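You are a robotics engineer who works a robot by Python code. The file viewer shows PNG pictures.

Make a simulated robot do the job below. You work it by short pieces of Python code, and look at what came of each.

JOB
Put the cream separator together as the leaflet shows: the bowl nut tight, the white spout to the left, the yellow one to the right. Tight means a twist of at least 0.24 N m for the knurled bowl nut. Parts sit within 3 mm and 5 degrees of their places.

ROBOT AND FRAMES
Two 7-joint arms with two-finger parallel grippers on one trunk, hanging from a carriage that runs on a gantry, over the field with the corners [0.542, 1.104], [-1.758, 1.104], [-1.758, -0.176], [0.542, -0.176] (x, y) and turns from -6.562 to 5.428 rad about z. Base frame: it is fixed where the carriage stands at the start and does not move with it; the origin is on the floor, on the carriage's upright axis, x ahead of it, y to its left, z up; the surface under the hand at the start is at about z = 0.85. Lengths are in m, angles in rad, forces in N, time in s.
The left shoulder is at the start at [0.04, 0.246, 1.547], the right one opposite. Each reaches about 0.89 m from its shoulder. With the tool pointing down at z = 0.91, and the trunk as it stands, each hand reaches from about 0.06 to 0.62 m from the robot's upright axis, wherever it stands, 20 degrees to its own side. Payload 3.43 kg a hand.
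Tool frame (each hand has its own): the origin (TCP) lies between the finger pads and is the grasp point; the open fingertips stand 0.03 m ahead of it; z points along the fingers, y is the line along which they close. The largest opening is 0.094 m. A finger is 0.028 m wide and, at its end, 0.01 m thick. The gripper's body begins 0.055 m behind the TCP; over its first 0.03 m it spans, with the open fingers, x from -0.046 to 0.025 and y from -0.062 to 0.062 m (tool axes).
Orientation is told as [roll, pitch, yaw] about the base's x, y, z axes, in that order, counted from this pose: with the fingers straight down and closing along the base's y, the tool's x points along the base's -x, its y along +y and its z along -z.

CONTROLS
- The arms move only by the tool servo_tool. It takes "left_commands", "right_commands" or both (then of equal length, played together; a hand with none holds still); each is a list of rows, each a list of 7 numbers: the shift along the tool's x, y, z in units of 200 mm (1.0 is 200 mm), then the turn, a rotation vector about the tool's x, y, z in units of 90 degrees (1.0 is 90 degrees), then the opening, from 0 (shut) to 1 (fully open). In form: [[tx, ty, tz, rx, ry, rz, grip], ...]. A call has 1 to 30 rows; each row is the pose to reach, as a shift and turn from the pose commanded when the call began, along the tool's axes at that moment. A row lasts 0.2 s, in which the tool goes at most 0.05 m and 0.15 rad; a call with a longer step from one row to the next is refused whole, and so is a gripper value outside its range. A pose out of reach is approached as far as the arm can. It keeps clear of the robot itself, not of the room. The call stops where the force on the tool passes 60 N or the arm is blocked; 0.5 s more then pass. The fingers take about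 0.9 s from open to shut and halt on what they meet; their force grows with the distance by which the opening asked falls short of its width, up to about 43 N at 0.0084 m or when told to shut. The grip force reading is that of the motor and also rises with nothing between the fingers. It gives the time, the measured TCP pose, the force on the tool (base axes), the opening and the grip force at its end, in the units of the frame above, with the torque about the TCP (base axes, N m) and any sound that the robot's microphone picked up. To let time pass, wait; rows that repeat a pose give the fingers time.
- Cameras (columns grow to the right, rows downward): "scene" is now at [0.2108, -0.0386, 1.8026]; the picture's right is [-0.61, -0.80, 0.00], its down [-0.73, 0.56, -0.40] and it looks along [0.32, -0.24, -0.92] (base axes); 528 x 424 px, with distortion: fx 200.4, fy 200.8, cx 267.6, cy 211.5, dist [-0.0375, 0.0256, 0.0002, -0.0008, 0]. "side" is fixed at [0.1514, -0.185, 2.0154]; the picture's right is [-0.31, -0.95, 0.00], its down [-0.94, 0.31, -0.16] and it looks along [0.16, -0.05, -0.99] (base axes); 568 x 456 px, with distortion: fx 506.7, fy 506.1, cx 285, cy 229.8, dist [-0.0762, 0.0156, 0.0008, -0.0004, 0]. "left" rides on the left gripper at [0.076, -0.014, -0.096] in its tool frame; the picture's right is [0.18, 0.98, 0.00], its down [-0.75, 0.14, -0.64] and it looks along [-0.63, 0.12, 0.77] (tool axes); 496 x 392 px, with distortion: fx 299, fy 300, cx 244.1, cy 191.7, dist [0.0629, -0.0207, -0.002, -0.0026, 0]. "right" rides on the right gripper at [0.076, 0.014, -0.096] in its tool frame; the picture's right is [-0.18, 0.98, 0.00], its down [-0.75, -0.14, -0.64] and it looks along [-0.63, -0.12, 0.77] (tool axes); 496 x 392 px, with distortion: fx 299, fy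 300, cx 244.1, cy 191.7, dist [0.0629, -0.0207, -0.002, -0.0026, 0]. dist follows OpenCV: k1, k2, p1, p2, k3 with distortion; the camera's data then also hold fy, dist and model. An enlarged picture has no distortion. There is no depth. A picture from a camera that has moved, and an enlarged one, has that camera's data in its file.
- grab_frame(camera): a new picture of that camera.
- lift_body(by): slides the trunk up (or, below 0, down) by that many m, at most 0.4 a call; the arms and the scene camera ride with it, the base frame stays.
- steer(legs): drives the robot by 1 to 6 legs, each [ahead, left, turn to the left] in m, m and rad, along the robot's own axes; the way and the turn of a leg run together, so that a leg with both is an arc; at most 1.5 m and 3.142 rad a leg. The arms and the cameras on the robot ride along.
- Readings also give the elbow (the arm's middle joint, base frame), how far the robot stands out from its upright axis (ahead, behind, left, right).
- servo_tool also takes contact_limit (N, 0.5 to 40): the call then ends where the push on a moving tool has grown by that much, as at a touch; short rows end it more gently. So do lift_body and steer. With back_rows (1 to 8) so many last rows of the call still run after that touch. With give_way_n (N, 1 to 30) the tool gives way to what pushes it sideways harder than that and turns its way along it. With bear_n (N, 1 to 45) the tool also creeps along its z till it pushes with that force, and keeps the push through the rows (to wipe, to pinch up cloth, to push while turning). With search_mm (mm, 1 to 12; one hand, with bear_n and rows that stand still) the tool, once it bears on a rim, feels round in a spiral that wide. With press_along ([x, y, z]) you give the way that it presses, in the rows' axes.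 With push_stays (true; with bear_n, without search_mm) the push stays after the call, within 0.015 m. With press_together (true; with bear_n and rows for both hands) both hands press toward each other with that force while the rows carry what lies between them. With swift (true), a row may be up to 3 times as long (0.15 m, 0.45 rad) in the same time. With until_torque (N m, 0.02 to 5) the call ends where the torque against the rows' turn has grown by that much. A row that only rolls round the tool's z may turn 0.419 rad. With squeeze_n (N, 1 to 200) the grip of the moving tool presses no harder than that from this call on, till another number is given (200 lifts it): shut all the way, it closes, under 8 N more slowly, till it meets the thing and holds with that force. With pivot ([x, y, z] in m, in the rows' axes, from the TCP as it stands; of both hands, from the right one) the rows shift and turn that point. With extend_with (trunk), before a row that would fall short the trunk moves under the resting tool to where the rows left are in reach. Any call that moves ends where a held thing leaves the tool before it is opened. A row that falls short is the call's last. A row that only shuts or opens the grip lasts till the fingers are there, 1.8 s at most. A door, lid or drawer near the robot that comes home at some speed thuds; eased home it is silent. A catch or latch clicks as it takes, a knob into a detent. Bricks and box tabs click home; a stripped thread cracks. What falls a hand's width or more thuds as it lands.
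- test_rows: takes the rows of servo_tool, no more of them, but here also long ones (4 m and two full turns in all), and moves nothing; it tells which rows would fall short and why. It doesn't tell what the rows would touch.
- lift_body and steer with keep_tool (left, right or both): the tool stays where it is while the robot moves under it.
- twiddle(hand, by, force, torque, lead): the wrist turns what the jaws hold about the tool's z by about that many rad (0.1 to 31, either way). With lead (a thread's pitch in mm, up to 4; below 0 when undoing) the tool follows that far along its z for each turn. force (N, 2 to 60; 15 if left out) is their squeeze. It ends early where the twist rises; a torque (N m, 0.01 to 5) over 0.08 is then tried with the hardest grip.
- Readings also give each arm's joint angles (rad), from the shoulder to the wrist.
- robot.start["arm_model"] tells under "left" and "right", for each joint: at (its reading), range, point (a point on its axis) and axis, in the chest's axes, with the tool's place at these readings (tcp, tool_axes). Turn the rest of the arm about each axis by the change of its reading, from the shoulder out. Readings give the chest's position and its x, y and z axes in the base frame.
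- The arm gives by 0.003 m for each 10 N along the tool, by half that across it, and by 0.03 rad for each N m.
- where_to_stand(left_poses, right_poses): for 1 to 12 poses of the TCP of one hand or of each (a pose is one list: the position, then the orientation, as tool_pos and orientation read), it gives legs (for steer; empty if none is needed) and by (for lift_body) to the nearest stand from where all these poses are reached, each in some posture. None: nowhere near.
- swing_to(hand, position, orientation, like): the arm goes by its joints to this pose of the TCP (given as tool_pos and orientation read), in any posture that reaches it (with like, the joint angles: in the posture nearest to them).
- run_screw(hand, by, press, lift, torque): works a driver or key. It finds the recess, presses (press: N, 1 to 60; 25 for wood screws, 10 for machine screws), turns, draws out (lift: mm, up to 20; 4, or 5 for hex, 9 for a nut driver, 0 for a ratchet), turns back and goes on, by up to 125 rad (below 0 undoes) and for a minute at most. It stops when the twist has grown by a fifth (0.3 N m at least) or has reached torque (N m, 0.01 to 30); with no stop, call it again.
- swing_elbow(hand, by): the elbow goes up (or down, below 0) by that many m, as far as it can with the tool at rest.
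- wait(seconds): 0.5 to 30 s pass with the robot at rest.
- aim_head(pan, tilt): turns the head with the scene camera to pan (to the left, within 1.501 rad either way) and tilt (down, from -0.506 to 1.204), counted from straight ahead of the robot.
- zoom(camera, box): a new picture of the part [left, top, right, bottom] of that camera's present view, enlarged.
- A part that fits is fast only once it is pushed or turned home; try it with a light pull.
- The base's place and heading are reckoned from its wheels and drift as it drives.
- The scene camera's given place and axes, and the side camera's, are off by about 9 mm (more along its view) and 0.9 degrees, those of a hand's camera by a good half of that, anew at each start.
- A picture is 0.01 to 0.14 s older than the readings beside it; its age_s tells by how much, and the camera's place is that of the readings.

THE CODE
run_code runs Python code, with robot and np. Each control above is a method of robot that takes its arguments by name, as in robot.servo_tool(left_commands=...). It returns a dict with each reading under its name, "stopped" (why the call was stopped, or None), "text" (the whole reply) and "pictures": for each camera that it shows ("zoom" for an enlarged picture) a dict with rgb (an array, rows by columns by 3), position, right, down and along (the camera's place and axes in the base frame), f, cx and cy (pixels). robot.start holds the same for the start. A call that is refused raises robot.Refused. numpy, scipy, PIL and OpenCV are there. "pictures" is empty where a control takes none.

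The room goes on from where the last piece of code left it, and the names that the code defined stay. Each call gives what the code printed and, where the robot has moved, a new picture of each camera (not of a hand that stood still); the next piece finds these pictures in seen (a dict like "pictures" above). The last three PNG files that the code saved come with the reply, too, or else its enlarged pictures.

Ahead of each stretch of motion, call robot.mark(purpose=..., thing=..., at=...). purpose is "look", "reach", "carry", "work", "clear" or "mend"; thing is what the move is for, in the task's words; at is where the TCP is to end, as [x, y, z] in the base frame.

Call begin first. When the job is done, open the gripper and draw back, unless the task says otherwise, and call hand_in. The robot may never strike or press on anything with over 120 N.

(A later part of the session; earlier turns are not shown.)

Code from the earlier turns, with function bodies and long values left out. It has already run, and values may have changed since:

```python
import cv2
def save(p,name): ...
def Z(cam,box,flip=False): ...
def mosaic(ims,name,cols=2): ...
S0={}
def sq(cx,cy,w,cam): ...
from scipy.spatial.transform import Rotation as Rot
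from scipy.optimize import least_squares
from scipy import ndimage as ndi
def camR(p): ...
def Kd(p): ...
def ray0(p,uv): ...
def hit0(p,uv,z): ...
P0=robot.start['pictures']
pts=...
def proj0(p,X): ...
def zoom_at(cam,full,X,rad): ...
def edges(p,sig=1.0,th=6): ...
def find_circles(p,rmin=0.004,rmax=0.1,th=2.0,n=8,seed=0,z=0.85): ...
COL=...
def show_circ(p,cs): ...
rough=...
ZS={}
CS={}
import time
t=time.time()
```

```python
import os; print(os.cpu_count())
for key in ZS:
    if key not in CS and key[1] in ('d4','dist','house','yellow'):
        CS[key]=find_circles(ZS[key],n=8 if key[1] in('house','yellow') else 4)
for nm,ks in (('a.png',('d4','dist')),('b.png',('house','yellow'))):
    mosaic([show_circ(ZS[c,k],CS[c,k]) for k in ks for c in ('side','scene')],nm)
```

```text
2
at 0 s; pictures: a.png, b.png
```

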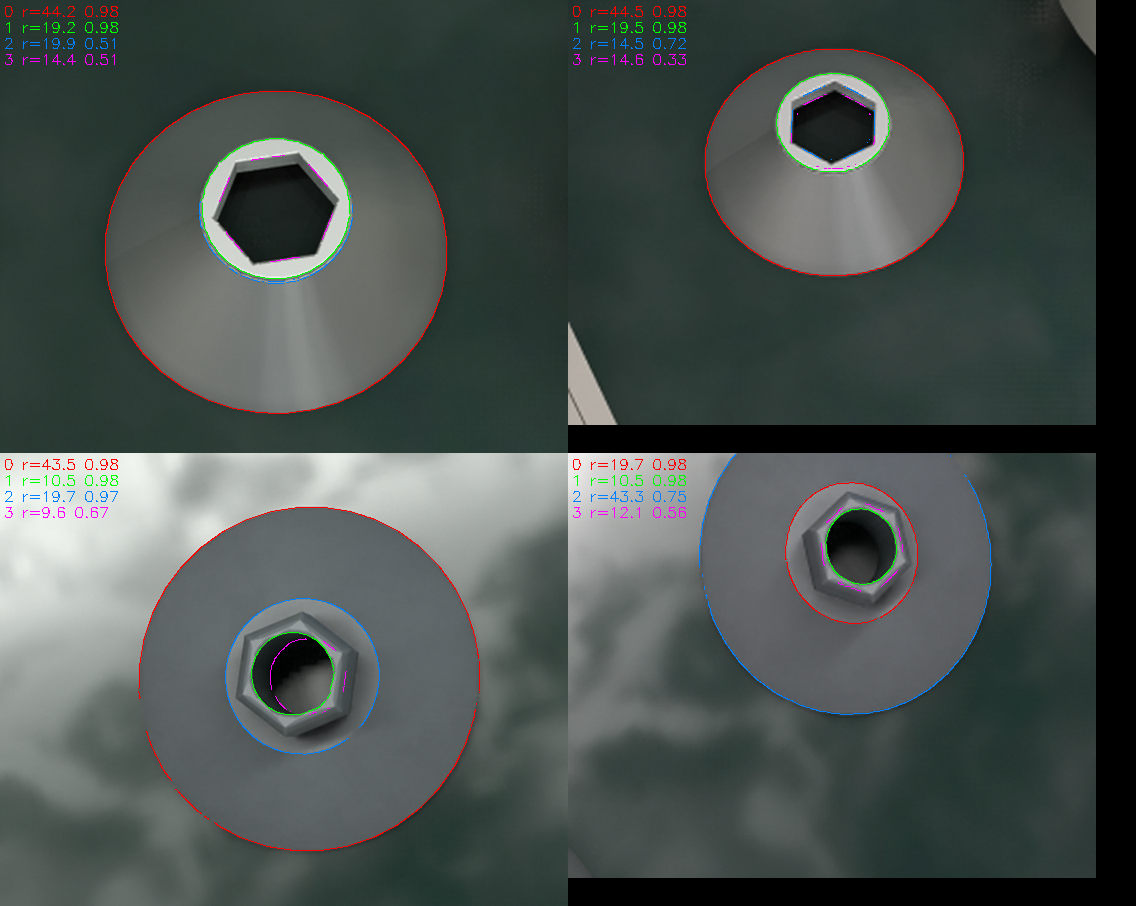

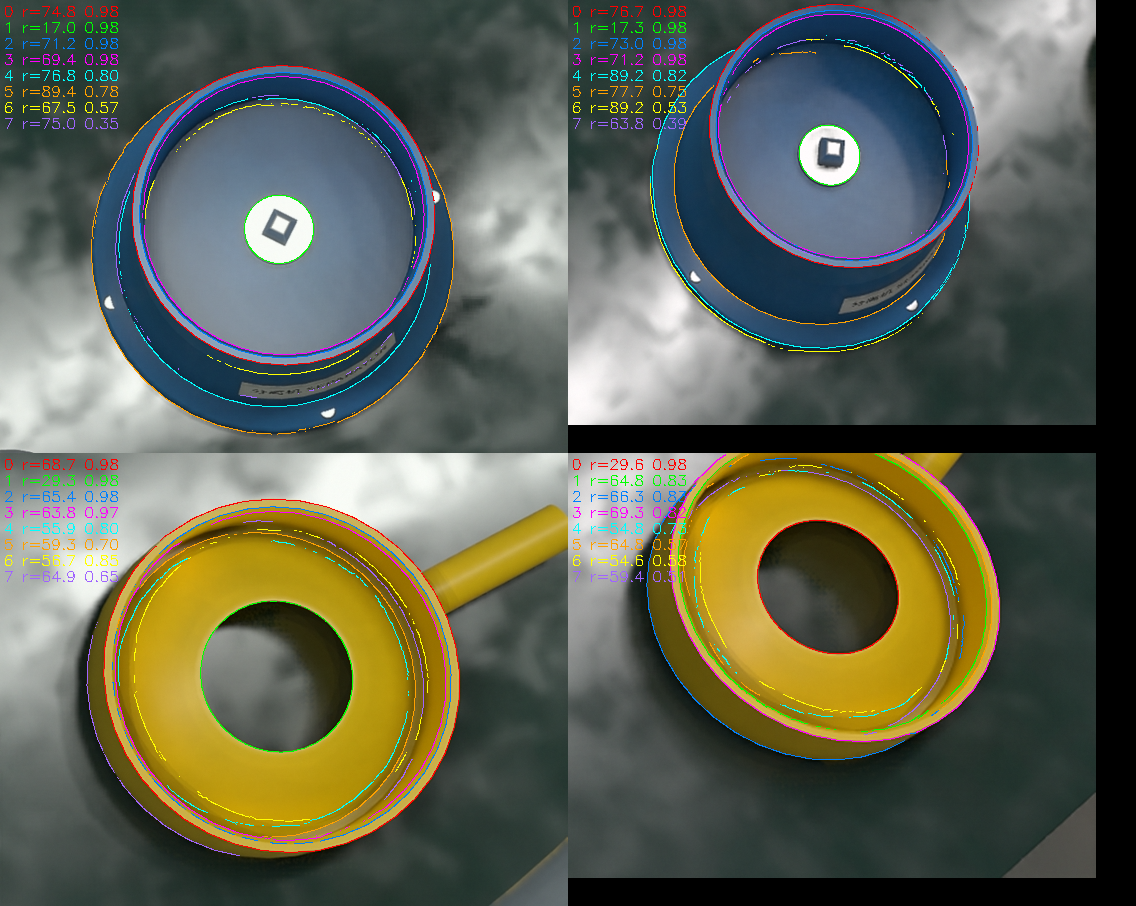

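```python
for key in ZS:
    if key not in CS:
        CS[key]=find_circles(ZS[key],n=7 if key[1] in('white','tank') else 3)
mosaic([show_circ(ZS[c,k],CS[c,k]) for k in ('white','tank') for c in ('side','scene','right')],'a.png',3)
mosaic([show_circ(ZS[k],CS[k]) for k in (('side','nut'),('scene','nut'),('right','d4'))],'b.png',3)
```

```text
at 0 s; pictures: a.png, b.png
```

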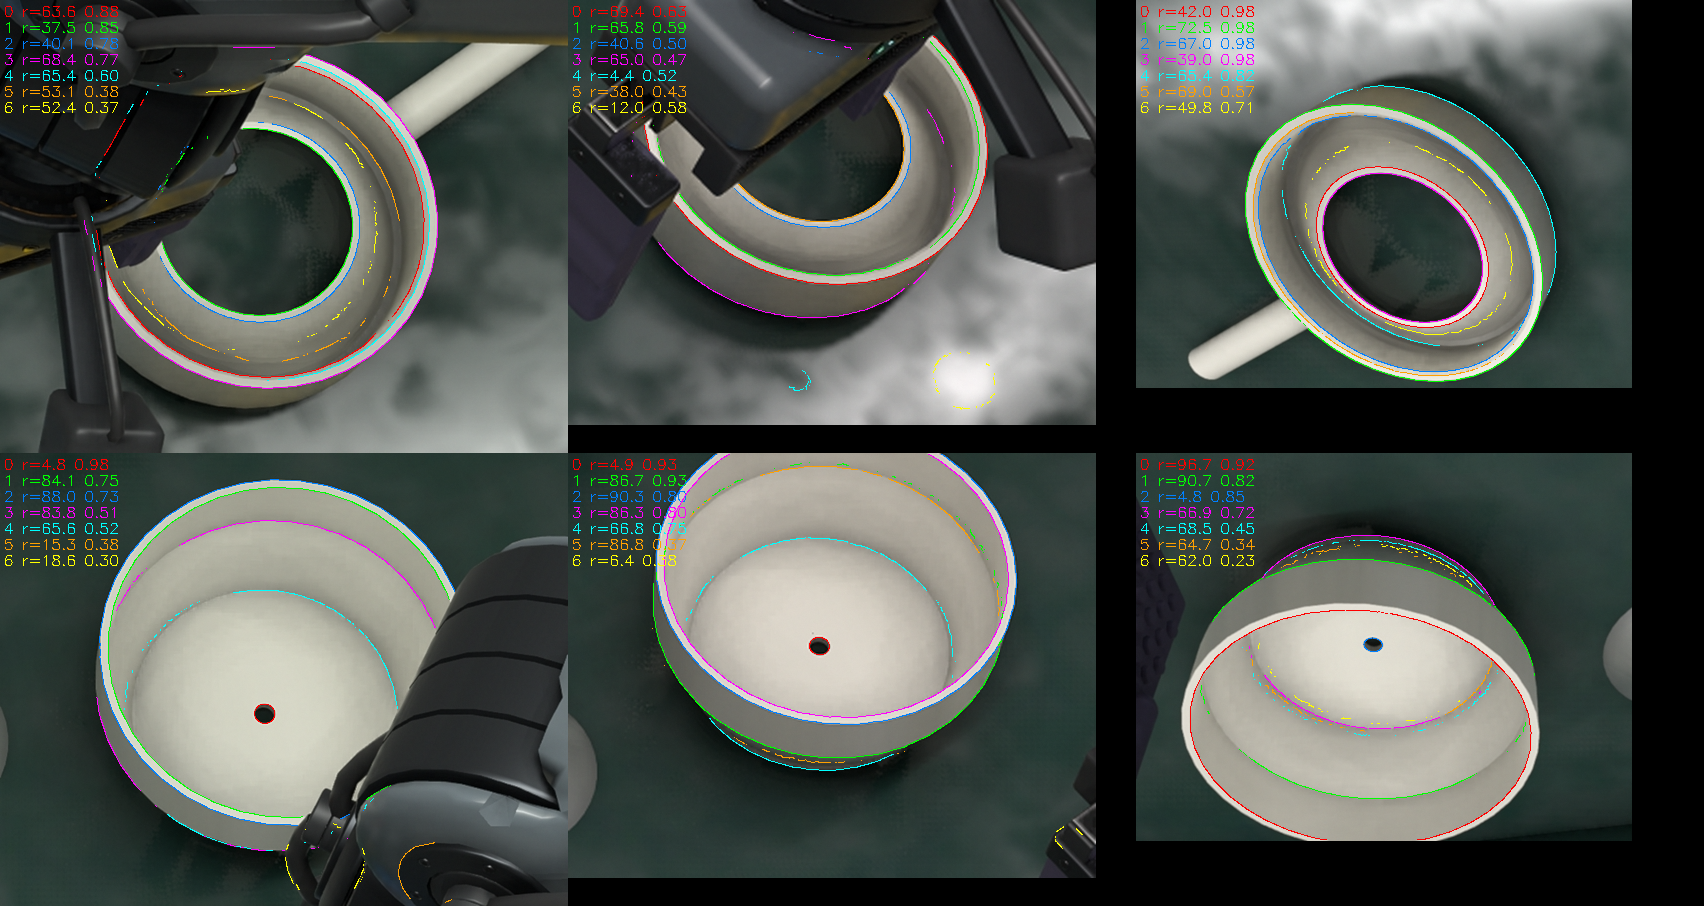

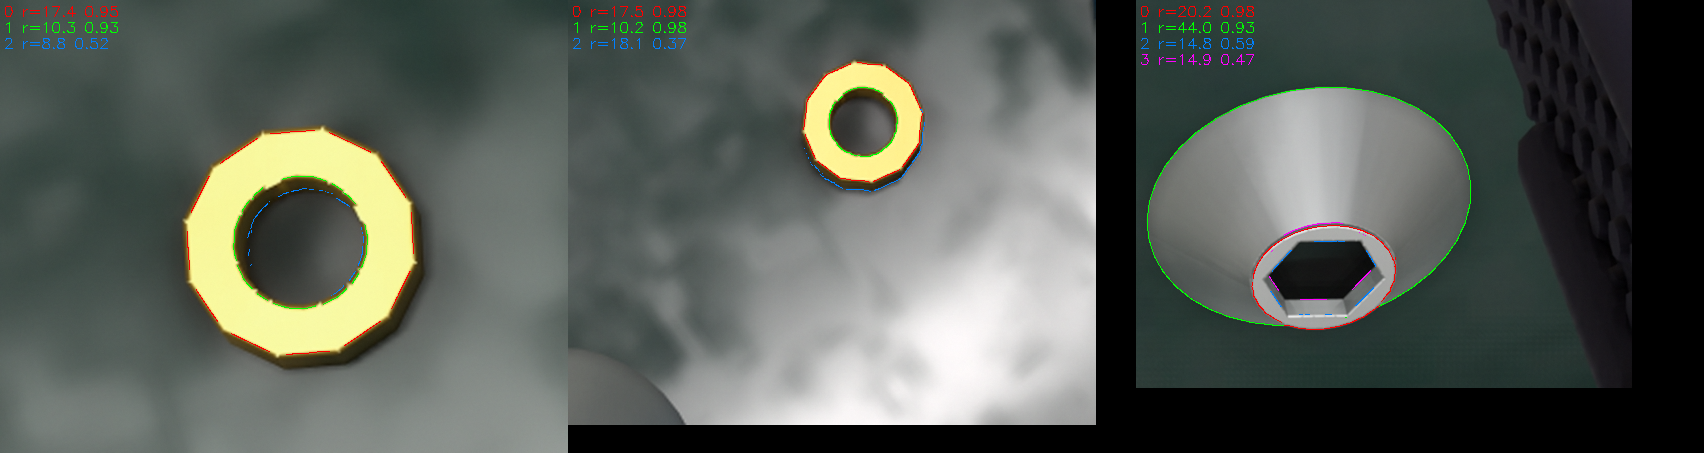

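```python
OBS=[]   # dict(cam,R,o,n(rays),part,circ)
TYPE={'d1':'disc','d2':'disc','d3':'disc','d4':'disc'}
def typ(part): 
    b=part.split('@')[0]; return TYPE.get(b,b)
def add_obs(p,cam,part,circ,uv,tag='',n=20,w=1.0):
    uv=np.asarray(uv); c=uv.mean(0); o=np.argsort(np.arctan2(uv[:,1]-c[1],uv[:,0]-c[0])); uv=uv[o]
    idx=np.linspace(0,len(uv)-1,min(n*3,len(uv))).astype(int)
    OBS.append(dict(cam=cam,R=camR(p),o=np.array(p['position'],float),n=ray0(p,uv[idx]),part=part,circ=circ,tag=tag,w=w*np.sqrt(n/len(idx))))
lab={('side','base'):{0:'bi',1:'out',2:'bo',3:'top',5:'foot'},('scene','base'):{0:'top',1:'bi',2:'bo',3:'out',5:'foot'},
('side','hood'):{0:'top',1:'sh',2:'hole',3:'bot',4:'neck'},('scene','hood'):{0:'hole',1:'top',2:'sh',4:'bot'},
('side','red'):{0:'rim',1:'top',2:'topi',3:'neck'},('scene','red'):{0:'topi',1:'top',2:'rim'},
('side','d1'):{0:'rim',1:'top'},('scene','d1'):{1:'rim'},('side','d2'):{0:'top',1:'rim'},('scene','d2'):{0:'top',1:'rim'},
('side','d3'):{0:'top',1:'rim'},('scene','d3'):{0:'top',1:'rim'},('side','d4'):{0:'rim',1:'top'},('scene','d4'):{0:'rim',1:'top'},('right','d4'):{0:'top',1:'rim'},
('side','dist'):{0:'rim',1:'hole',2:'flat'},('scene','dist'):{0:'flat',1:'hole',2:'rim'},
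('side','house'):{0:'out',1:'boss',2:'mid',3:'in',5:'fl'},('scene','house'):{0:'out',1:'boss',2:'mid',3:'in',4:'fl',6:'flb'},
('side','yellow'):{0:'out',1:'hole',2:'mid',3:'in'},('scene','yellow'):{0:'hole',3:'out',2:'bot'},
('side','white'):{0:'in',1:'hole',2:'holeo',3:'out',4:'mid'},('scene','white'):{0:'out',1:'mid',2:'holeo',3:'bot',5:'hole'},('right','white'):{0:'holeo',1:'out',2:'in',3:'hole',5:'mid'},
('side','tank'):{1:'in',2:'out',4:'floor'},('scene','tank'):{2:'out',3:'in'},('right','tank'):{0:'in'},
('side','nut'):{0:'top',1:'hole'},('scene','nut'):{0:'top',1:'hole'}}
for key,l in lab.items():
    for i,nm in l.items(): add_obs(ZS[key],key[0],key[1],nm,CS[key][i]['uv'],'t0')
PAR={'z0':np.array([0.85])}
for c in ('side','scene','left','right'): PAR['cam',c]=np.zeros(6)
for k,v in rough.items(): PAR['xy',k]=np.array(v[:2])
H0={('base','bi'):.014,('base','out'):.014,('base','bo'):.014,('base','top'):.1,('base','foot'):.014,('hood','top'):.08,('hood','hole'):.08,('hood','sh'):.035,('hood','bot'):0,('hood','neck'):.065,('disc','rim'):0,('red','rim'):0,('dist','rim'):0,('house','flb'):0,('house','fl'):0.005}
for ob in OBS:
    k=('c',typ(ob['part']),ob['circ'])
    if k not in PAR:
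        X=ob['n']@ob['R'].T; X=ob['o']+X*((0.87-ob['o'][2])/X[:,2])[:,None]
        PAR[k]=np.array([H0.get(k[1:],0.1 if k[1]=='house' else 0.03),np.ptp(X[:,:2],axis=0).max()/2])
PRI={('c','disc','rim'):(0,0.001,0.0005),('c','red','rim'):(0,0.001,0.0007),('c','dist','rim'):(0,0.0015,0.001),('c','hood','bot'):(0,0.0,0.001),('c','house','flb'):(0,0,0.002)}
EXTRA=[]
def camfix(cam,R,o,P=None):
    d=(P or PAR)['cam',cam]
    return R@Rot.from_rotvec(d[3:]).as_matrix(), o+R@d[:3]
def zbase(part,P):
    return P['z0'][0]+(P['z',part][0] if ('z',part) in P else 0)
def obs_res(ob,P,cache=None):
    d=P['cam',ob['cam']]
    if cache is not None:
        if ob['cam'] not in cache: cache[ob['cam']]=Rot.from_rotvec(d[3:]).as_matrix()
        dR=cache[ob['cam']]
    else: dR=Rot.from_rotvec(d[3:]).as_matrix()
    R=ob['R']@dR; o=ob['o']+ob['R']@d[:3]
    if ('view',ob['tag']) in P and ob['cam']!='side':
        v=P['view',ob['tag']]; o=o+v[:3]; R=Rot.from_rotvec(v[3:]).as_matrix()@R
    h,r=P['c',typ(ob['part']),ob['circ']]; z=zbase(ob['part'],P)+h
    X=ob['n']@R.T; X=o+X*((z-o[2])/X[:,2])[:,None]
    return np.linalg.norm(X[:,:2]-P['xy',ob['part']],axis=1)-r
def solve(verbose=True):
    keys=list(PAR); sz=[len(PAR[k]) for k in keys]; off=np.r_[0,np.cumsum(sz)]
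    def un(x): return {k:x[off[i]:off[i+1]] for i,k in enumerate(keys)}
    def f(x):
        P=un(x); cache={}
        r=[obs_res(ob,P,cache)*ob['w']/0.0003 for ob in OBS]
        for c in ('side','scene'): r.append(P['cam',c]/np.array([.005,.005,.008,.009,.009,.009]))
        for c in ('left','right'): r.append(P['cam',c]/np.array([.003,.003,.004,.005,.005,.005]))
        r.append((P['z0']-0.85)/0.01)
        for k,(i,m,s) in PRI.items(): r.append(np.array([(P[k][i]-m)/s]))
        for k in keys:
            if k[0]=='view': r.append(P[k]/np.array([.0003]*3+[.0008]*3))
        for e in EXTRA: r.append(np.atleast_1d(e(P)))
        return np.concatenate(r)
    s=least_squares(f,np.concatenate([PAR[k] for k in keys]),x_scale=0.001,loss='soft_l1',f_scale=2.0,max_nfev=30)
    PAR.update({k:v.copy() for k,v in un(s.x).items()})
    global SD
    SD=un(np.sqrt(np.diag(np.linalg.pinv(s.jac.T@s.jac))))
    if verbose: print('cost',s.cost,len(s.fun))
def report(kinds=('z0','cam','xy','c','z')):
    for k in PAR:
        if (k if isinstance(k,str) else k[0]) in kinds: print(k,(PAR[k]*1000).round(1),'+-',(SD[k]*1000).round(1))
def bad(th=0.0003):
    for ob in OBS:
        r=obs_res(ob,PAR); 
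        if np.sqrt((r**2).mean())>th: print('  bad',ob['tag'],ob['cam'],ob['part'],ob['circ'],(np.sqrt((r**2).mean())*1000).round(2),(r.mean()*1000).round(2))
solve(); report(); bad()
```

```text
cost 235.05654563785717 5550
z0 [865.5] +- [7.5]
('cam', 'side') [ 4.6 -5.6 40.   9.2  7.4  3.2] +- [ 3.   3.  13.   0.5  0.9  4.1]
('cam', 'scene') [ 4.5  2.  23.7 -7.3  4.9  9.1] +- [ 3.8  2.6 10.6  0.5  1.7  3.8]
('cam', 'left') [-0.  0.  0.  0. -0.  0.] +- [3. 3. 4. 5. 5. 5.]
('cam', 'right') [ 3.7  0.7 -6.6  5.3  1.5 -3.4] +- [3.1 2.6 4.8 1.1 2.8 3.2]
('xy', 'base') [446.3   9.9] +- [4.1 5.9]
('xy', 'hood') [442.7 162.4] +- [4.3 8.2]
('xy', 'red') [327.3 115.8] +- [3.6 7.4]
('xy', 'd1') [319.8  -8.5] +- [3.4 5.6]
('xy', 'd2') [185.7  23.3] +- [3.9 6. ]
('xy', 'd3') [167.3 167.1] +- [4.3 8.1]
('xy', 'd4') [ 626.9 -346.2] +- [6.3 3.3]
('xy', 'dist') [ 204.4 -126.7] +- [3.6 4. ]
('xy', 'nut') [ 348.7 -138.3] +- [3.4 4. ]
('xy', 'house') [ 292.2 -285.3] +- [3.2 2.9]
('xy', 'yellow') [ 202.3 -504.7] +- [3.7 4.4]
('xy', 'white') [ 379.6 -575.9] +- [3.8 5.3]
('xy', 'tank') [ 585.8 -499.6] +- [5.8 4.4]
('c', 'base', 'bi') [15.6 44.6] +- [0.8 0.7]
('c', 'base', 'out') [15.5 50.2] +- [0.8 0.8]
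('c', 'base', 'bo') [15.8 48.7] +- [0.8 0.8]
('c', 'base', 'top') [95.5  7. ] +- [1.7 0.1]
('c', 'base', 'foot') [16.2  8.8] +- [0.8 0.2]
('c', 'hood', 'top') [72.5 23.2] +- [1.4 0.4]
('c', 'hood', 'sh') [31.  48.3] +- [0.9 0.8]
('c', 'hood', 'hole') [72.5  9.4] +- [1.4 0.2]
('c', 'hood', 'bot') [-0.7 48.3] +- [0.8 0.8]
('c', 'hood', 'neck') [55. 23.] +- [1.3 0.4]
('c', 'red', 'rim') [ 1.2 42.4] +- [0.6 0.7]
('c', 'red', 'top') [39.8 18.3] +- [0.9 0.3]
('c', 'red', 'topi') [39.8 15.6] +- [0.9 0.3]
('c', 'red', 'neck') [25.7 18.5] +- [0.7 0.3]
('c', 'disc', 'rim') [ 0.8 42.4] +- [0.4 0.7]
('c', 'disc', 'top') [25.8 18. ] +- [0.6 0.3]
('c', 'dist', 'rim') [ 2.3 41.5] +- [0.7 0.7]
('c', 'dist', 'hole') [58.3  9.5] +- [1.3 0.2]
('c', 'dist', 'flat') [26.1 18.3] +- [1.  0.3]
('c', 'house', 'out') [121.6  63.7] +- [2.1 1. ]
('c', 'house', 'boss') [76.9 15.1] +- [1.4 0.2]
('c', 'house', 'mid') [121.7  60.6] +- [2.1 1. ]
('c', 'house', 'in') [120.2  59.2] +- [2. 1.]
('c', 'house', 'fl') [ 9.3 84.7] +- [0.7 1.4]
('c', 'house', 'flb') [ 1.8 85.2] +- [0.7 1.4]
('c', 'yellow', 'out') [36.8 63.6] +- [0.9 1. ]
('c', 'yellow', 'hole') [29.9 27.4] +- [0.9 0.4]
('c', 'yellow', 'mid') [36.8 60.6] +- [1.1 1. ]
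('c', 'yellow', 'in') [35.2 59.2] +- [1. 1.]
('c', 'yellow', 'bot') [ 4.5 63.2] +- [0.7 1. ]
('c', 'white', 'in') [34.8 59.2] +- [0.8 1. ]
('c', 'white', 'hole') [29.4 35. ] +- [0.8 0.6]
('c', 'white', 'holeo') [29.6 37.6] +- [0.8 0.6]
('c', 'white', 'out') [36.4 63.7] +- [0.8 1. ]
('c', 'white', 'mid') [36.7 60.5] +- [0.9 1. ]
('c', 'white', 'bot') [ 2.3 62.3] +- [0.7 1. ]
('c', 'tank', 'in') [73.1 75.6] +- [1.3 1.2]
('c', 'tank', 'out') [73.3 79.2] +- [1.3 1.3]
('c', 'tank', 'floor') [ 3.8 62.9] +- [0.6 1. ]
('c', 'nut', 'top') [12.3 16.5] +- [0.9 0.3]
('c', 'nut', 'hole') [12.1  9.7] +- [0.9 0.2]
  bad t0 side house fl 0.34 0.17
  bad t0 scene house flb 0.41 0.01
  bad t0 scene white bot 0.5 -0.01
  bad t0 side tank floor 0.53 -0.02
at 0 s; pictures: none, as the robot has not moved
```

```python
def obs_res(ob,P,cache=None):
    d=P['cam',ob['cam']]
    if cache is not None:
        if ob['cam'] not in cache: cache[ob['cam']]=Rot.from_rotvec(d[3:]).as_matrix()
        dR=cache[ob['cam']]
    else: dR=Rot.from_rotvec(d[3:]).as_matrix()
    R=ob['R']@dR; o=ob['o']+ob['R']@d[:3]
    if ('view',ob['tag']) in P and ob['cam']!='side':
        v=P['view',ob['tag']]; o=o+v[:3]; R=Rot.from_rotvec(v[3:]).as_matrix()@R
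    h,r=P['c',typ(ob['part']),ob['circ']]; z=zbase(ob['part'],P)+h
    X=ob['n']@R.T; X=o+X*((z-o[2])/X[:,2])[:,None]
    if 'dn' not in ob: ob['dn']=o[2]-z
    return (np.linalg.norm(X[:,:2]-P['xy',ob['part']],axis=1)-r)*ob['dn']/(o[2]-z)
solve(); report(); bad()
mosaic([Z('right',[20,130,180,300]),Z('right',[310,100,470,270]),Z('side',sq(365,175,90,'side')),Z('scene',sq(330,192,50,'scene'))],'a.png')
```

```text
cost 222.4863135172198 5550
z0 [843.1] +- [5.6]
('cam', 'side') [ 1.5 -4.5  5.8  9.2  7.1  2. ] +- [2.5 2.6 6.1 0.5 0.9 4.1]
('cam', 'scene') [-3.7  1.7 -1.9 -7.3  4.4  8. ] +- [3.  2.5 5.  0.5 1.7 3.8]
('cam', 'left') [0. 0. 0. 0. 0. 0.] +- [3. 3. 4. 5. 5. 5.]
('cam', 'right') [-0.7 -0.4 -3.4  5.4  2.1 -4.4] +- [2.5 2.5 3.6 1.1 2.8 3.2]
('xy', 'base') [455.   25.6] +- [3.5 3.7]
('xy', 'hood') [451.  185.8] +- [3.8 4.8]
('xy', 'red') [329.9 136.8] +- [3.3 4.3]
('xy', 'd1') [322.1   6.2] +- [3.  3.5]
('xy', 'd2') [181.3  39.4] +- [3.  3.7]
('xy', 'd3') [161.8 190.4] +- [3.4 4.7]
('xy', 'd4') [ 645.3 -348.2] +- [4.5 3. ]
('xy', 'dist') [ 201.1 -118.1] +- [2.8 2.8]
('xy', 'nut') [ 352.7 -130.2] +- [3.  2.8]
('xy', 'house') [ 293.5 -284.6] +- [2.8 2.4]
('xy', 'yellow') [ 199.4 -515.2] +- [2.9 3.1]
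('xy', 'white') [ 385.8 -589.7] +- [3.3 3.5]
('xy', 'tank') [ 602.2 -509.4] +- [4.3 3.3]
('c', 'base', 'bi') [16.4 46.9] +- [0.8 0.4]
('c', 'base', 'out') [16.2 52.8] +- [0.8 0.4]
('c', 'base', 'bo') [16.5 51.1] +- [0.8 0.4]
('c', 'base', 'top') [100.2   7.3] +- [1.1 0.1]
('c', 'base', 'foot') [17.   9.3] +- [0.8 0.1]
('c', 'hood', 'top') [76.1 24.4] +- [1.  0.2]
('c', 'hood', 'sh') [32.5 50.7] +- [0.8 0.4]
('c', 'hood', 'hole') [76.1  9.8] +- [1.  0.1]
('c', 'hood', 'bot') [-0.8 50.7] +- [0.8 0.4]
('c', 'hood', 'neck') [57.8 24.2] +- [1.  0.3]
('c', 'red', 'rim') [ 1.2 44.5] +- [0.6 0.4]
('c', 'red', 'top') [41.8 19.3] +- [0.7 0.2]
('c', 'red', 'topi') [41.8 16.4] +- [0.7 0.1]
('c', 'red', 'neck') [27.  19.4] +- [0.7 0.2]
('c', 'disc', 'rim') [ 0.8 44.6] +- [0.4 0.4]
('c', 'disc', 'top') [27.  18.9] +- [0.5 0.2]
('c', 'dist', 'rim') [ 2.3 43.5] +- [0.8 0.4]
('c', 'dist', 'hole') [61.1  9.9] +- [1.1 0.1]
('c', 'dist', 'flat') [27.3 19.3] +- [1.  0.2]
('c', 'house', 'out') [127.6  66.9] +- [1.3 0.6]
('c', 'house', 'boss') [80.7 15.9] +- [1.  0.1]
('c', 'house', 'mid') [127.8  63.7] +- [1.3 0.5]
('c', 'house', 'in') [126.2  62.2] +- [1.2 0.5]
('c', 'house', 'fl') [ 9.6 88.9] +- [0.8 0.7]
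('c', 'house', 'flb') [ 1.8 89.5] +- [0.7 0.8]
('c', 'yellow', 'out') [38.5 66.8] +- [0.8 0.6]
('c', 'yellow', 'hole') [31.3 28.7] +- [0.8 0.2]
('c', 'yellow', 'mid') [38.5 63.7] +- [1.  0.5]
('c', 'yellow', 'in') [36.9 62.2] +- [1.  0.5]
('c', 'yellow', 'bot') [ 4.6 66.4] +- [0.7 0.6]
('c', 'white', 'in') [36.5 62.2] +- [0.7 0.5]
('c', 'white', 'hole') [30.8 36.8] +- [0.7 0.3]
('c', 'white', 'holeo') [31.  39.5] +- [0.7 0.3]
('c', 'white', 'out') [38.1 66.9] +- [0.7 0.6]
('c', 'white', 'mid') [38.4 63.5] +- [0.7 0.5]
('c', 'white', 'bot') [ 2.4 65.4] +- [0.7 0.6]
('c', 'tank', 'in') [76.7 79.4] +- [0.8 0.7]
('c', 'tank', 'out') [76.9 83.1] +- [0.8 0.7]
('c', 'tank', 'floor') [ 3.9 66.1] +- [0.6 0.6]
('c', 'nut', 'top') [12.8 17.3] +- [0.9 0.2]
('c', 'nut', 'hole') [12.7 10.1] +- [0.9 0.1]
  bad t0 side house fl 0.34 0.17
  bad t0 scene house flb 0.41 0.01
  bad t0 scene white bot 0.5 -0.01
  bad t0 side tank floor 0.53 -0.02
at 0 s; pictures: a.png
```

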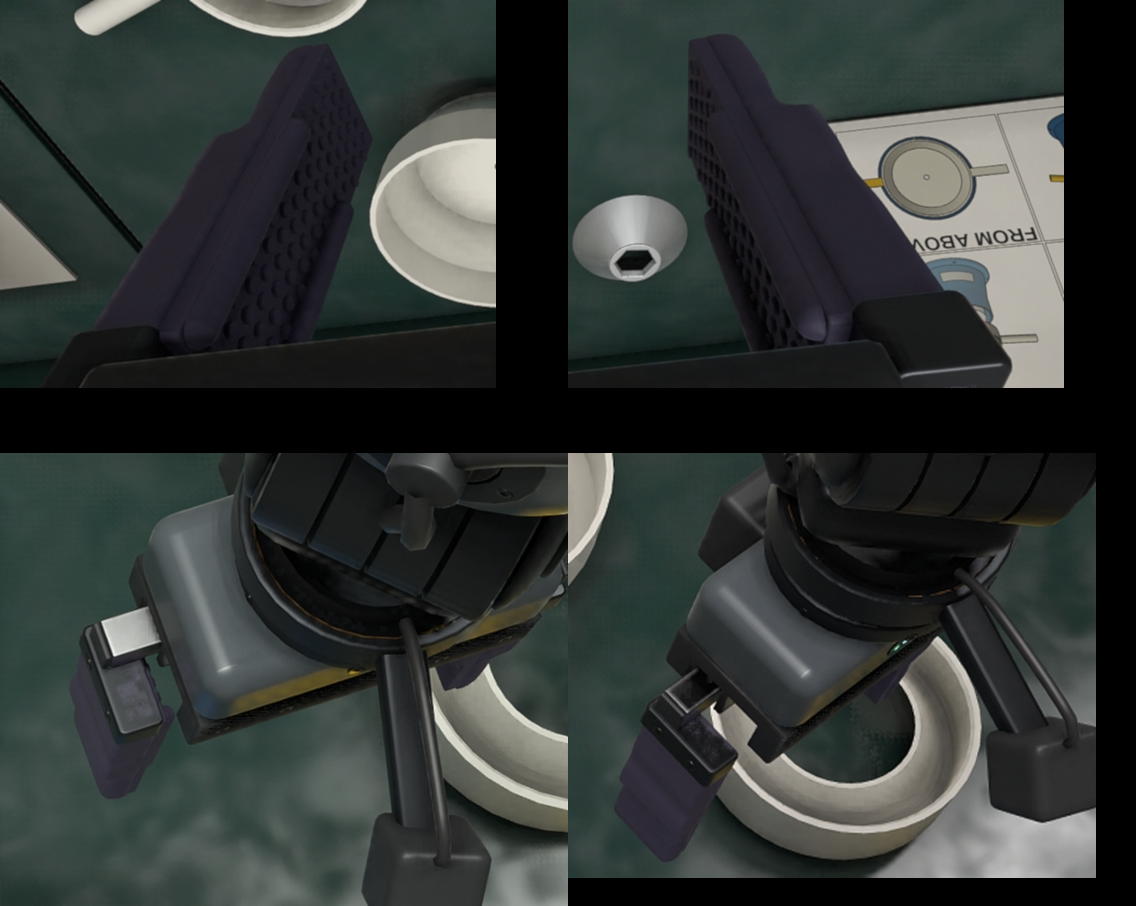

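```python
def fixed(p,cam,tag=None):
    R,o=camfix(cam,camR(p),np.array(p['position'],float))
    if tag is not None and ('view',tag) in PAR and cam!='side':
        v=PAR['view',tag]; o=o+v[:3]; R=Rot.from_rotvec(v[3:]).as_matrix()@R
    q=dict(p); q['position']=o; q['right'],q['down'],q['along']=R.T; return q
def rectify(q,c,z,half,n=400):
    # picture up = +x, left = +y
    s=np.linspace(half,-half,n); Y,X=np.meshgrid(c[1]+s,c[0]+s)
    uv=proj0(q,np.c_[X.ravel(),Y.ravel(),np.full(n*n,z)]).astype(np.float32).reshape(n,n,2)
    return cv2.remap(q['rgb'],uv[...,0],uv[...,1],cv2.INTER_CUBIC)
def fit_poly(q,c,z,n,ap,tol=0.0012,th=2.0,ang0=None,sign=0):
    uv,nn,mag=edges(q,1.0,th)
    X=hit0(q,uv,z)[:,:2]; T=hit0(q,uv+np.c_[-nn[:,1],nn[:,0]],z)[:,:2]-X; T/=np.linalg.norm(T,axis=1)[:,None]; N=np.c_[T[:,1],-T[:,0]]
    m=np.linalg.norm(X-c,axis=1)<ap/np.cos(np.pi/n)+2*tol; X=X[m];N=N[m];mag=mag[m]
    def rs(x):
        d=X-x[:2]; a=np.arctan2(d[:,1],d[:,0]); k=np.round((a-x[3])/(2*np.pi/n)); f=x[3]+k*2*np.pi/n
        u=np.c_[np.cos(f),np.sin(f)]
        return (d*u).sum(1)-x[2],abs((N*u).sum(1))
    best=None
    for a in (np.arange(0,2*np.pi/n,0.02) if ang0 is None else [ang0]):
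        r,al=rs(np.r_[c,ap,a]); sc=(np.minimum(mag,15)*(abs(r)<tol)*(al>0.99)).sum()
        if best is None or sc>best[0]: best=(sc,a)
    x=np.r_[c,ap,best[1]]
    for t in (tol,tol*0.6,tol*0.4):
        r,al=rs(x); m=(abs(r)<t)&(al>0.97)
        x=least_squares(lambda y:rs(y)[0][m]*np.sqrt(np.minimum(mag[m],15)/15),x,x_scale=[1e-3,1e-3,1e-3,.05],loss='soft_l1',f_scale=1e-4).x
    return x,m.sum()
def draw_poly(im,x,n,c,half):
    N=im.shape[0]; a=x[3]+(np.arange(n)+.5)*2*np.pi/n; P=x[:2]+x[2]/np.cos(np.pi/n)*np.c_[np.cos(a),np.sin(a)]
    for p in P: cv2.circle(im,(int(round((half-(p[1]-c[1]))/(2*half)*(N-1))),int(round((half-(p[0]-c[0]))/(2*half)*(N-1)))),2,(0,255,0),-1)
    return im
z0=PAR['z0'][0]; ims=[]; HEX={}
for k,h,n,ap,pic in (('d1',.027,6,.0142,None),('d2',.027,6,.0142,None),('d3',.027,6,.0142,None),('d4',.027,6,.0142,None),('red',.027,6,.0142,None),('dist',.056,6,.0132,None),('house',.088,4,.0065,S0['side_drive']),('nut',.0128,12,.017,None)):
    q=fixed(pic or ZS['side',k],'side'); c=PAR['xy',k]
    x,cnt=fit_poly(q,c,z0+h,n,ap); HEX[k]=x[3]%(2*np.pi/n)
    print(k,((x[:2]-c)*1000).round(2),round(x[2]*1000,2),np.degrees(HEX[k]).round(1),cnt)
    ims.append(draw_poly(rectify(q,c,z0+h,0.025),x,n,c,0.025))
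mosaic(ims,'a.png',4)
q=fixed(ZS['side','base'],'side'); im=rectify(q,PAR['xy','base'],z0+.0164,0.058,700).astype(float)
g=im.mean(-1); hp=np.clip((ndi.gaussian_filter(g,1.5)-ndi.gaussian_filter(g,12))*40+128,0,255).astype(np.uint8)
mosaic([im.astype(np.uint8),np.dstack([hp]*3)],'b.png')
```

```text
d1 [-0.03 -0.07] 14.2 55.3 409
d2 [0.02 0.01] 14.18 31.5 403
d3 [-0.06 -0.03] 14.17 47.4 376
d4 [-0.06 -0.04] 14.02 50.6 394
red [-0.18 -0.41] 14.73 33.7 245
dist [-0.24 -0.34] 13.66 4.0 375
house [ 0.05 -0.19] 6.29 45.2 317
nut [-0.02  0.  ] 17.13 16.2 771
at 0 s; pictures: a.png, b.png
```

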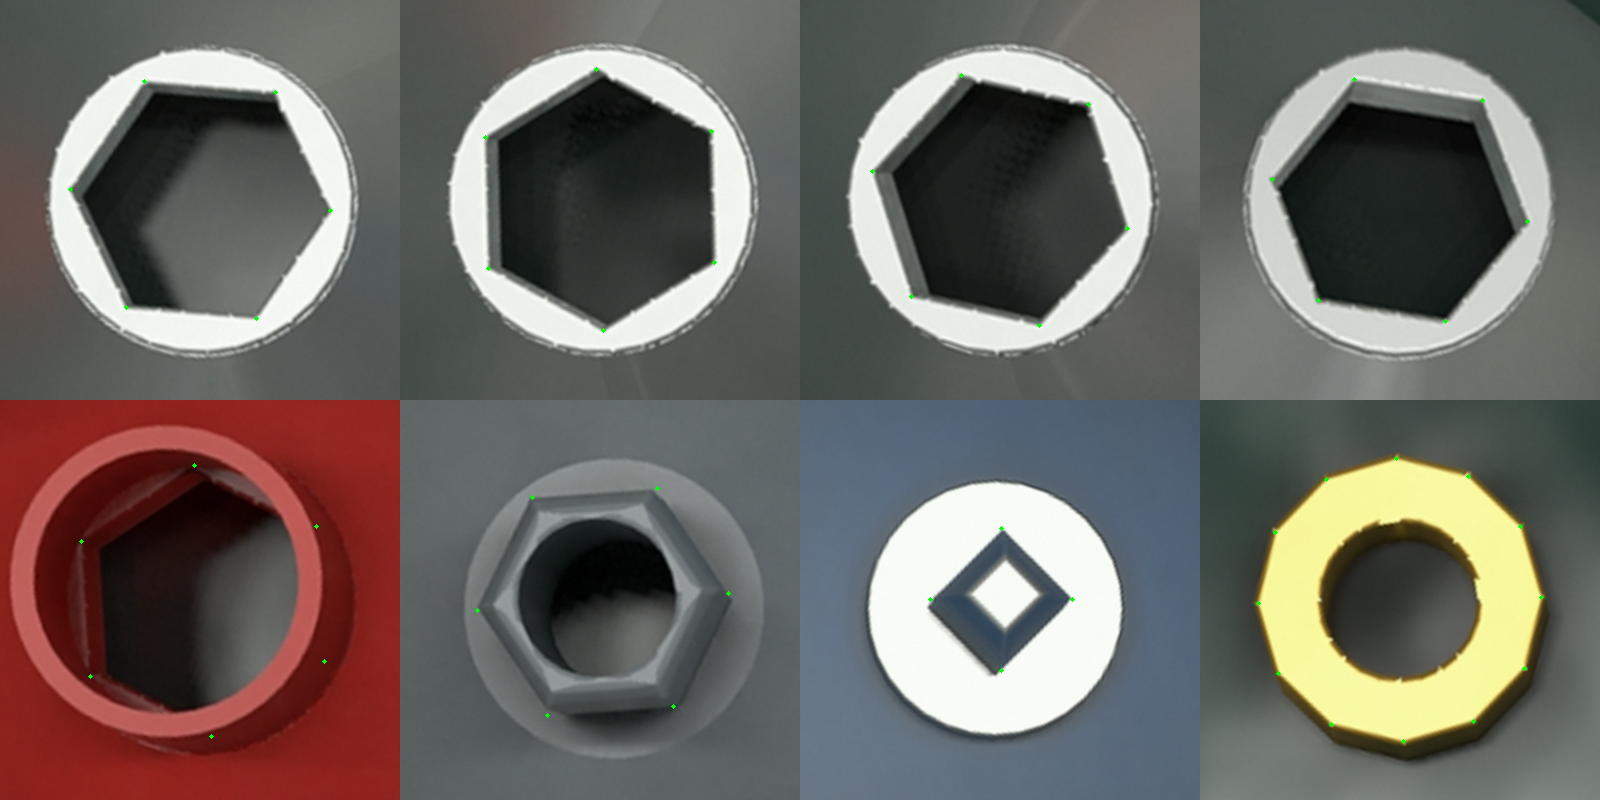

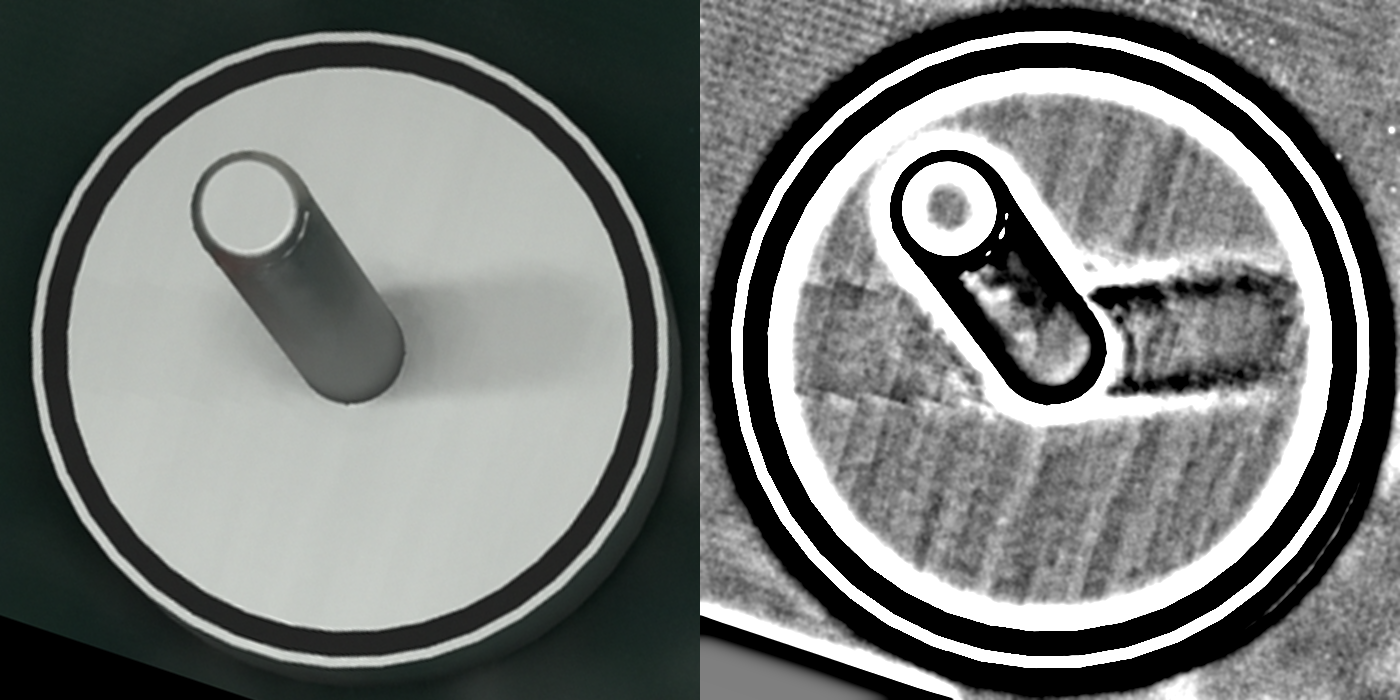

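```python
def grain(q,c,z):
    n=700; half=0.058; g=rectify(q,c,z,half,n).astype(float).mean(-1)
    s=np.linspace(half,-half,n); Y,X=np.meshgrid(s,s)
    m=(np.hypot(X,Y)<0.044)&(g>np.median(g[np.hypot(X,Y)<0.044])-10); m=ndi.binary_erosion(m,iterations=10)
    sm=lambda a,sg: ndi.gaussian_filter(a*m,sg)/(ndi.gaussian_filter(m*1.0,sg)+1e-6)
    hp=(sm(g,1)-sm(g,8))[m]; out=[]
    for a in np.radians(np.arange(-90,90,0.5)):
        t=((-np.sin(a)*X+np.cos(a)*Y)[m]/0.0004+200).astype(int)
        out.append((np.bincount(t,hp)**2/(np.bincount(t)+1)).sum())
    out=np.array(out); return np.arange(-90,90,0.5)[out.argmax()],out.max()/np.median(out)
print(grain(fixed(ZS['side','base'],'side'),PAR['xy','base'],z0+.0164),grain(fixed(ZS['scene','base'],'scene'),PAR['xy','base'],z0+.0164))
AM=robot.start['arm_model']
def FK(h,q,full=False):
    m=AM[h]; R=np.eye(3); t=np.zeros(3); pts=[]; axs=[]
    for i in range(7):
        a=np.array(m['axis'][i]); a/=np.linalg.norm(a); p=np.array(m['point'][i])
        pts.append(R@p+t); axs.append(R@a)
        Ri=Rot.from_rotvec(a*(q[i]-m['at'][i])).as_matrix()
        t=R@(p-Ri@p)+t; R=R@Ri
    T=R@np.array(m['tcp'])+t; RT=R@np.array(m['tool_axes']).T
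    return (T,RT,np.array(pts),np.array(axs)) if full else (T,RT)
R0=np.diag([-1.,1,-1])
def Rt(yaw,roll=0,pitch=0): return Rot.from_euler('xyz',[roll,pitch,yaw]).as_matrix()@R0
def IK(h,p,R,chest,q0,it=80,center=0.1):
    rg=np.array(AM[h]['range']); q=np.array(q0,float); mid=rg.mean(1); hw=(rg[:,1]-rg[:,0])/2
    for k in range(it):
        T,RT,pts,axs=FK(h,q,True)
        e=np.r_[np.array(p)-chest-T,0.3*Rot.from_matrix(R@RT.T).as_rotvec()]
        J=np.vstack([np.cross(axs,T-pts).T,0.3*axs.T]); Ji=J.T@np.linalg.inv(J@J.T+1e-4*np.eye(6))
        g=-((q-mid)/hw)**5/hw*(center if k<it-10 else 0)
        dq=Ji@e+(np.eye(7)-Ji@J)@g; dq*=min(1,0.3/(abs(dq).max()+1e-9)); q=np.clip(q+dq,rg[:,0],rg[:,1])
    return q,np.linalg.norm(e),np.minimum(q-rg[:,0],rg[:,1]-q).min()
tg={'base':.935,'dist':.91,'d1':.88,'d2':.88,'d3':.88,'d4':.88,'red':.91,'hood':.94,'nut':.88,'house':1.0,'white':.89,'yellow':.89,'tank':.93}
for dz in (0,-0.12,-0.2):
    print('dz',dz)
    for h in ('left','right'):
        s=''
        for k,z in tg.items():
            q,e,mg=IK(h,np.r_[PAR['xy',k],z],Rt(0),np.array([0,0,1.547+dz]),AM[h]['at'],60)
            s+=f" {k}:{'ok%.2f'%mg if e<0.002 else 'NO%.0f'%(e*1000)}"
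        print(h,s)
```

```text
(np.float64(-19.5), np.float64(5.447749276822922)) (np.float64(-89.0), np.float64(2.6791353775777926))
dz 0
left  base:ok0.27 dist:ok0.31 d1:ok0.37 d2:ok0.61 d3:ok0.55 d4:NO390 red:ok0.46 hood:ok0.39 nut:ok0.06 house:NO146 white:NO702 yellow:NO646 tank:NO572
right  base:NO505 dist:NO498 d1:NO558 d2:NO601 d3:NO686 d4:NO509 red:NO609 hood:NO630 nut:NO450 house:NO204 white:NO384 yellow:NO335 tank:NO438
dz -0.12
left  base:ok0.29 dist:ok0.32 d1:ok0.40 d2:ok0.45 d3:ok0.34 d4:NO379 red:ok0.32 hood:ok0.24 nut:ok0.16 house:NO113 white:NO622 yellow:NO589 tank:NO572
right  base:NO385 dist:NO356 d1:NO423 d2:NO483 d3:NO583 d4:NO364 red:NO494 hood:NO526 nut:NO301 house:NO18 white:NO181 yellow:NO23 tank:NO281
dz -0.2
left  base:ok0.08 dist:ok0.10 d1:ok0.17 d2:ok0.22 d3:ok0.10 d4:NO375 red:ok0.09 hood:ok0.02 nut:ok0.19 house:NO123 white:NO694 yellow:NO541 tank:NO569
right  base:NO315 dist:NO271 d1:NO340 d2:NO410 d3:NO519 d4:NO270 red:NO425 hood:NO467 nut:NO207 house:ok0.09 white:NO9 yellow:ok0.45 tank:NO173
at 0 s; pictures: none, as the robot has not moved
```

```python
def rod(a,t):
    K=np.array([[0,-a[2],a[1]],[a[2],0,-a[0]],[-a[1],a[0],0]]); return np.eye(3)+np.sin(t)*K+(1-np.cos(t))*K@K
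AX={h:np.array(AM[h]['axis'])/np.linalg.norm(AM[h]['axis'],axis=1)[:,None] for h in AM}; PT={h:np.array(AM[h]['point']) for h in AM}
def FK(h,q,full=False):
    m=AM[h]; R=np.eye(3); t=np.zeros(3); pts=[]; axs=[]
    for i in range(7):
        a=AX[h][i]; p=PT[h][i]
        pts.append(R@p+t); axs.append(R@a)
        Ri=rod(a,q[i]-m['at'][i]); t=R@(p-Ri@p)+t; R=R@Ri
    T=R@np.array(m['tcp'])+t; RT=R@np.array(m['tool_axes']).T
    return (T,RT,np.array(pts),np.array(axs)) if full else (T,RT)
def IK(h,p,R,chest,q0,wc=0.003,free7=False):
    rg=np.array(AM[h]['range']).copy(); mid=rg.mean(1); hw=(rg[:,1]-rg[:,0])/2
    if free7: rg[6]=[-9,9]; hw[6]=99
    def f(q):
        T,RT=FK(h,q); return np.r_[T+chest-np.array(p),0.3*Rot.from_matrix(RT@R.T).as_rotvec(),wc*((q-mid)/hw)**3]
    def jac(q):
        T,RT,pts,axs=FK(h,q,True); return np.vstack([np.cross(axs,T-pts).T,0.3*axs.T,np.diag(wc*3*((q-mid)/hw)**2/hw)])
    s=least_squares(f,np.clip(q0,rg[:,0]+1e-3,rg[:,1]-1e-3),jac,bounds=(rg[:,0],rg[:,1]),max_nfev=60); q=s.x
    return q,np.linalg.norm(s.fun[:6]),np.minimum(q-rg[:,0],rg[:,1]-q)[:6].min()
rng=np.random.default_rng(0)
def IKg(h,p,R,chest,n=8):
    rg=np.array(AM[h]['range']); best=None
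    for i in range(n):
        r=IK(h,p,R,chest,AM[h]['at'] if i==0 else rng.uniform(rg[:,0],rg[:,1]),free7=True)
        sc=r[2] if r[1]<0.002 else -r[1]
        if best is None or sc>best[0]: best=(sc,r)
    return best[1]
for dz in (0,-0.15,-0.3):
    print('dz',dz)
    for h in ('left','right'):
        s=''
        for k,z in tg.items():
            q,e,mg=IKg(h,np.r_[PAR['xy',k],z],Rt(0),np.array([0,0,1.547+dz]))
            s+=f" {k}:{'ok%.2f'%mg if e<0.002 else 'NO%.0f'%(e*1000)}"
            if k in('house','d2'): s+=str(q.round(1))
        print(h,s)
```

```text
dz 0
left  base:ok0.42 dist:ok0.36 d1:ok0.55 d2:ok0.77[ 0.1  0.4 -1.3  1.5 -0.6 -1.1  1.9] d3:ok0.78 d4:NO255 red:ok0.64 hood:ok0.55 nut:ok0.09 house:NO44[ 0.3 -0.4 -1.1  1.  -0.3 -1.4  1.5] white:NO332 yellow:NO237 tank:NO327
right  base:ok0.31 dist:ok0.78 d1:ok0.51 d2:ok0.57[ 0.2  0.2 -1.3  1.4 -0.6 -1.2  1.8] d3:ok0.12 d4:NO67 red:ok0.17 hood:NO37 nut:ok0.65 house:ok0.47[ 0.8  1.  -1.6  1.9 -1.  -0.6  2.3] white:ok0.55 yellow:ok0.96 tank:NO45
dz -0.15
left  base:ok0.35 dist:ok0.24 d1:ok0.31 d2:ok0.36[-0.2  0.4 -1.1  2.1  0.4 -1.6  0.8] d3:ok0.29 d4:NO207 red:ok0.36 hood:ok0.36 nut:ok0.18 house:NO47[ 0.3 -0.4 -1.2  1.4  0.3 -1.8  1. ] white:NO302 yellow:NO212 tank:NO294
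right  base:ok0.33 dist:ok0.32 d1:ok0.34 d2:ok0.32[-0.1  0.2 -1.2  1.9  0.1 -1.7  1. ] d3:ok0.23 d4:ok0.42 red:ok0.20 hood:NO18 nut:ok0.37 house:ok0.21[ 1.5  1.1 -2.   2.3 -1.2 -0.4  2.7] white:ok0.48 yellow:ok0.59 tank:ok0.52
dz -0.3
left  base:ok0.38 dist:ok0.04 d1:ok0.39 d2:ok0.12[ 1.7 -0.  -2.1  2.4 -1.1 -0.3 -2.4] d3:NO44 d4:NO189 red:NO31 hood:NO60 nut:ok0.15 house:NO65[ 1.7 -0.4 -1.6  1.4 -1.3  0.1 -2.9] white:NO300 yellow:NO222 tank:NO282
right  base:ok0.37 dist:NO15 d1:ok0.38 d2:NO25[-0.1  0.2 -1.1  2.2  0.  -2.   1.1] d3:NO122 d4:ok0.31 red:ok0.12 hood:NO7 nut:ok0.35 house:NO6[-1.1  2.   1.1  2.5 -1.4  0.1  2.9] white:ok0.46 yellow:ok0.27 tank:ok0.32
at 0 s; pictures: none, as the robot has not moved
```

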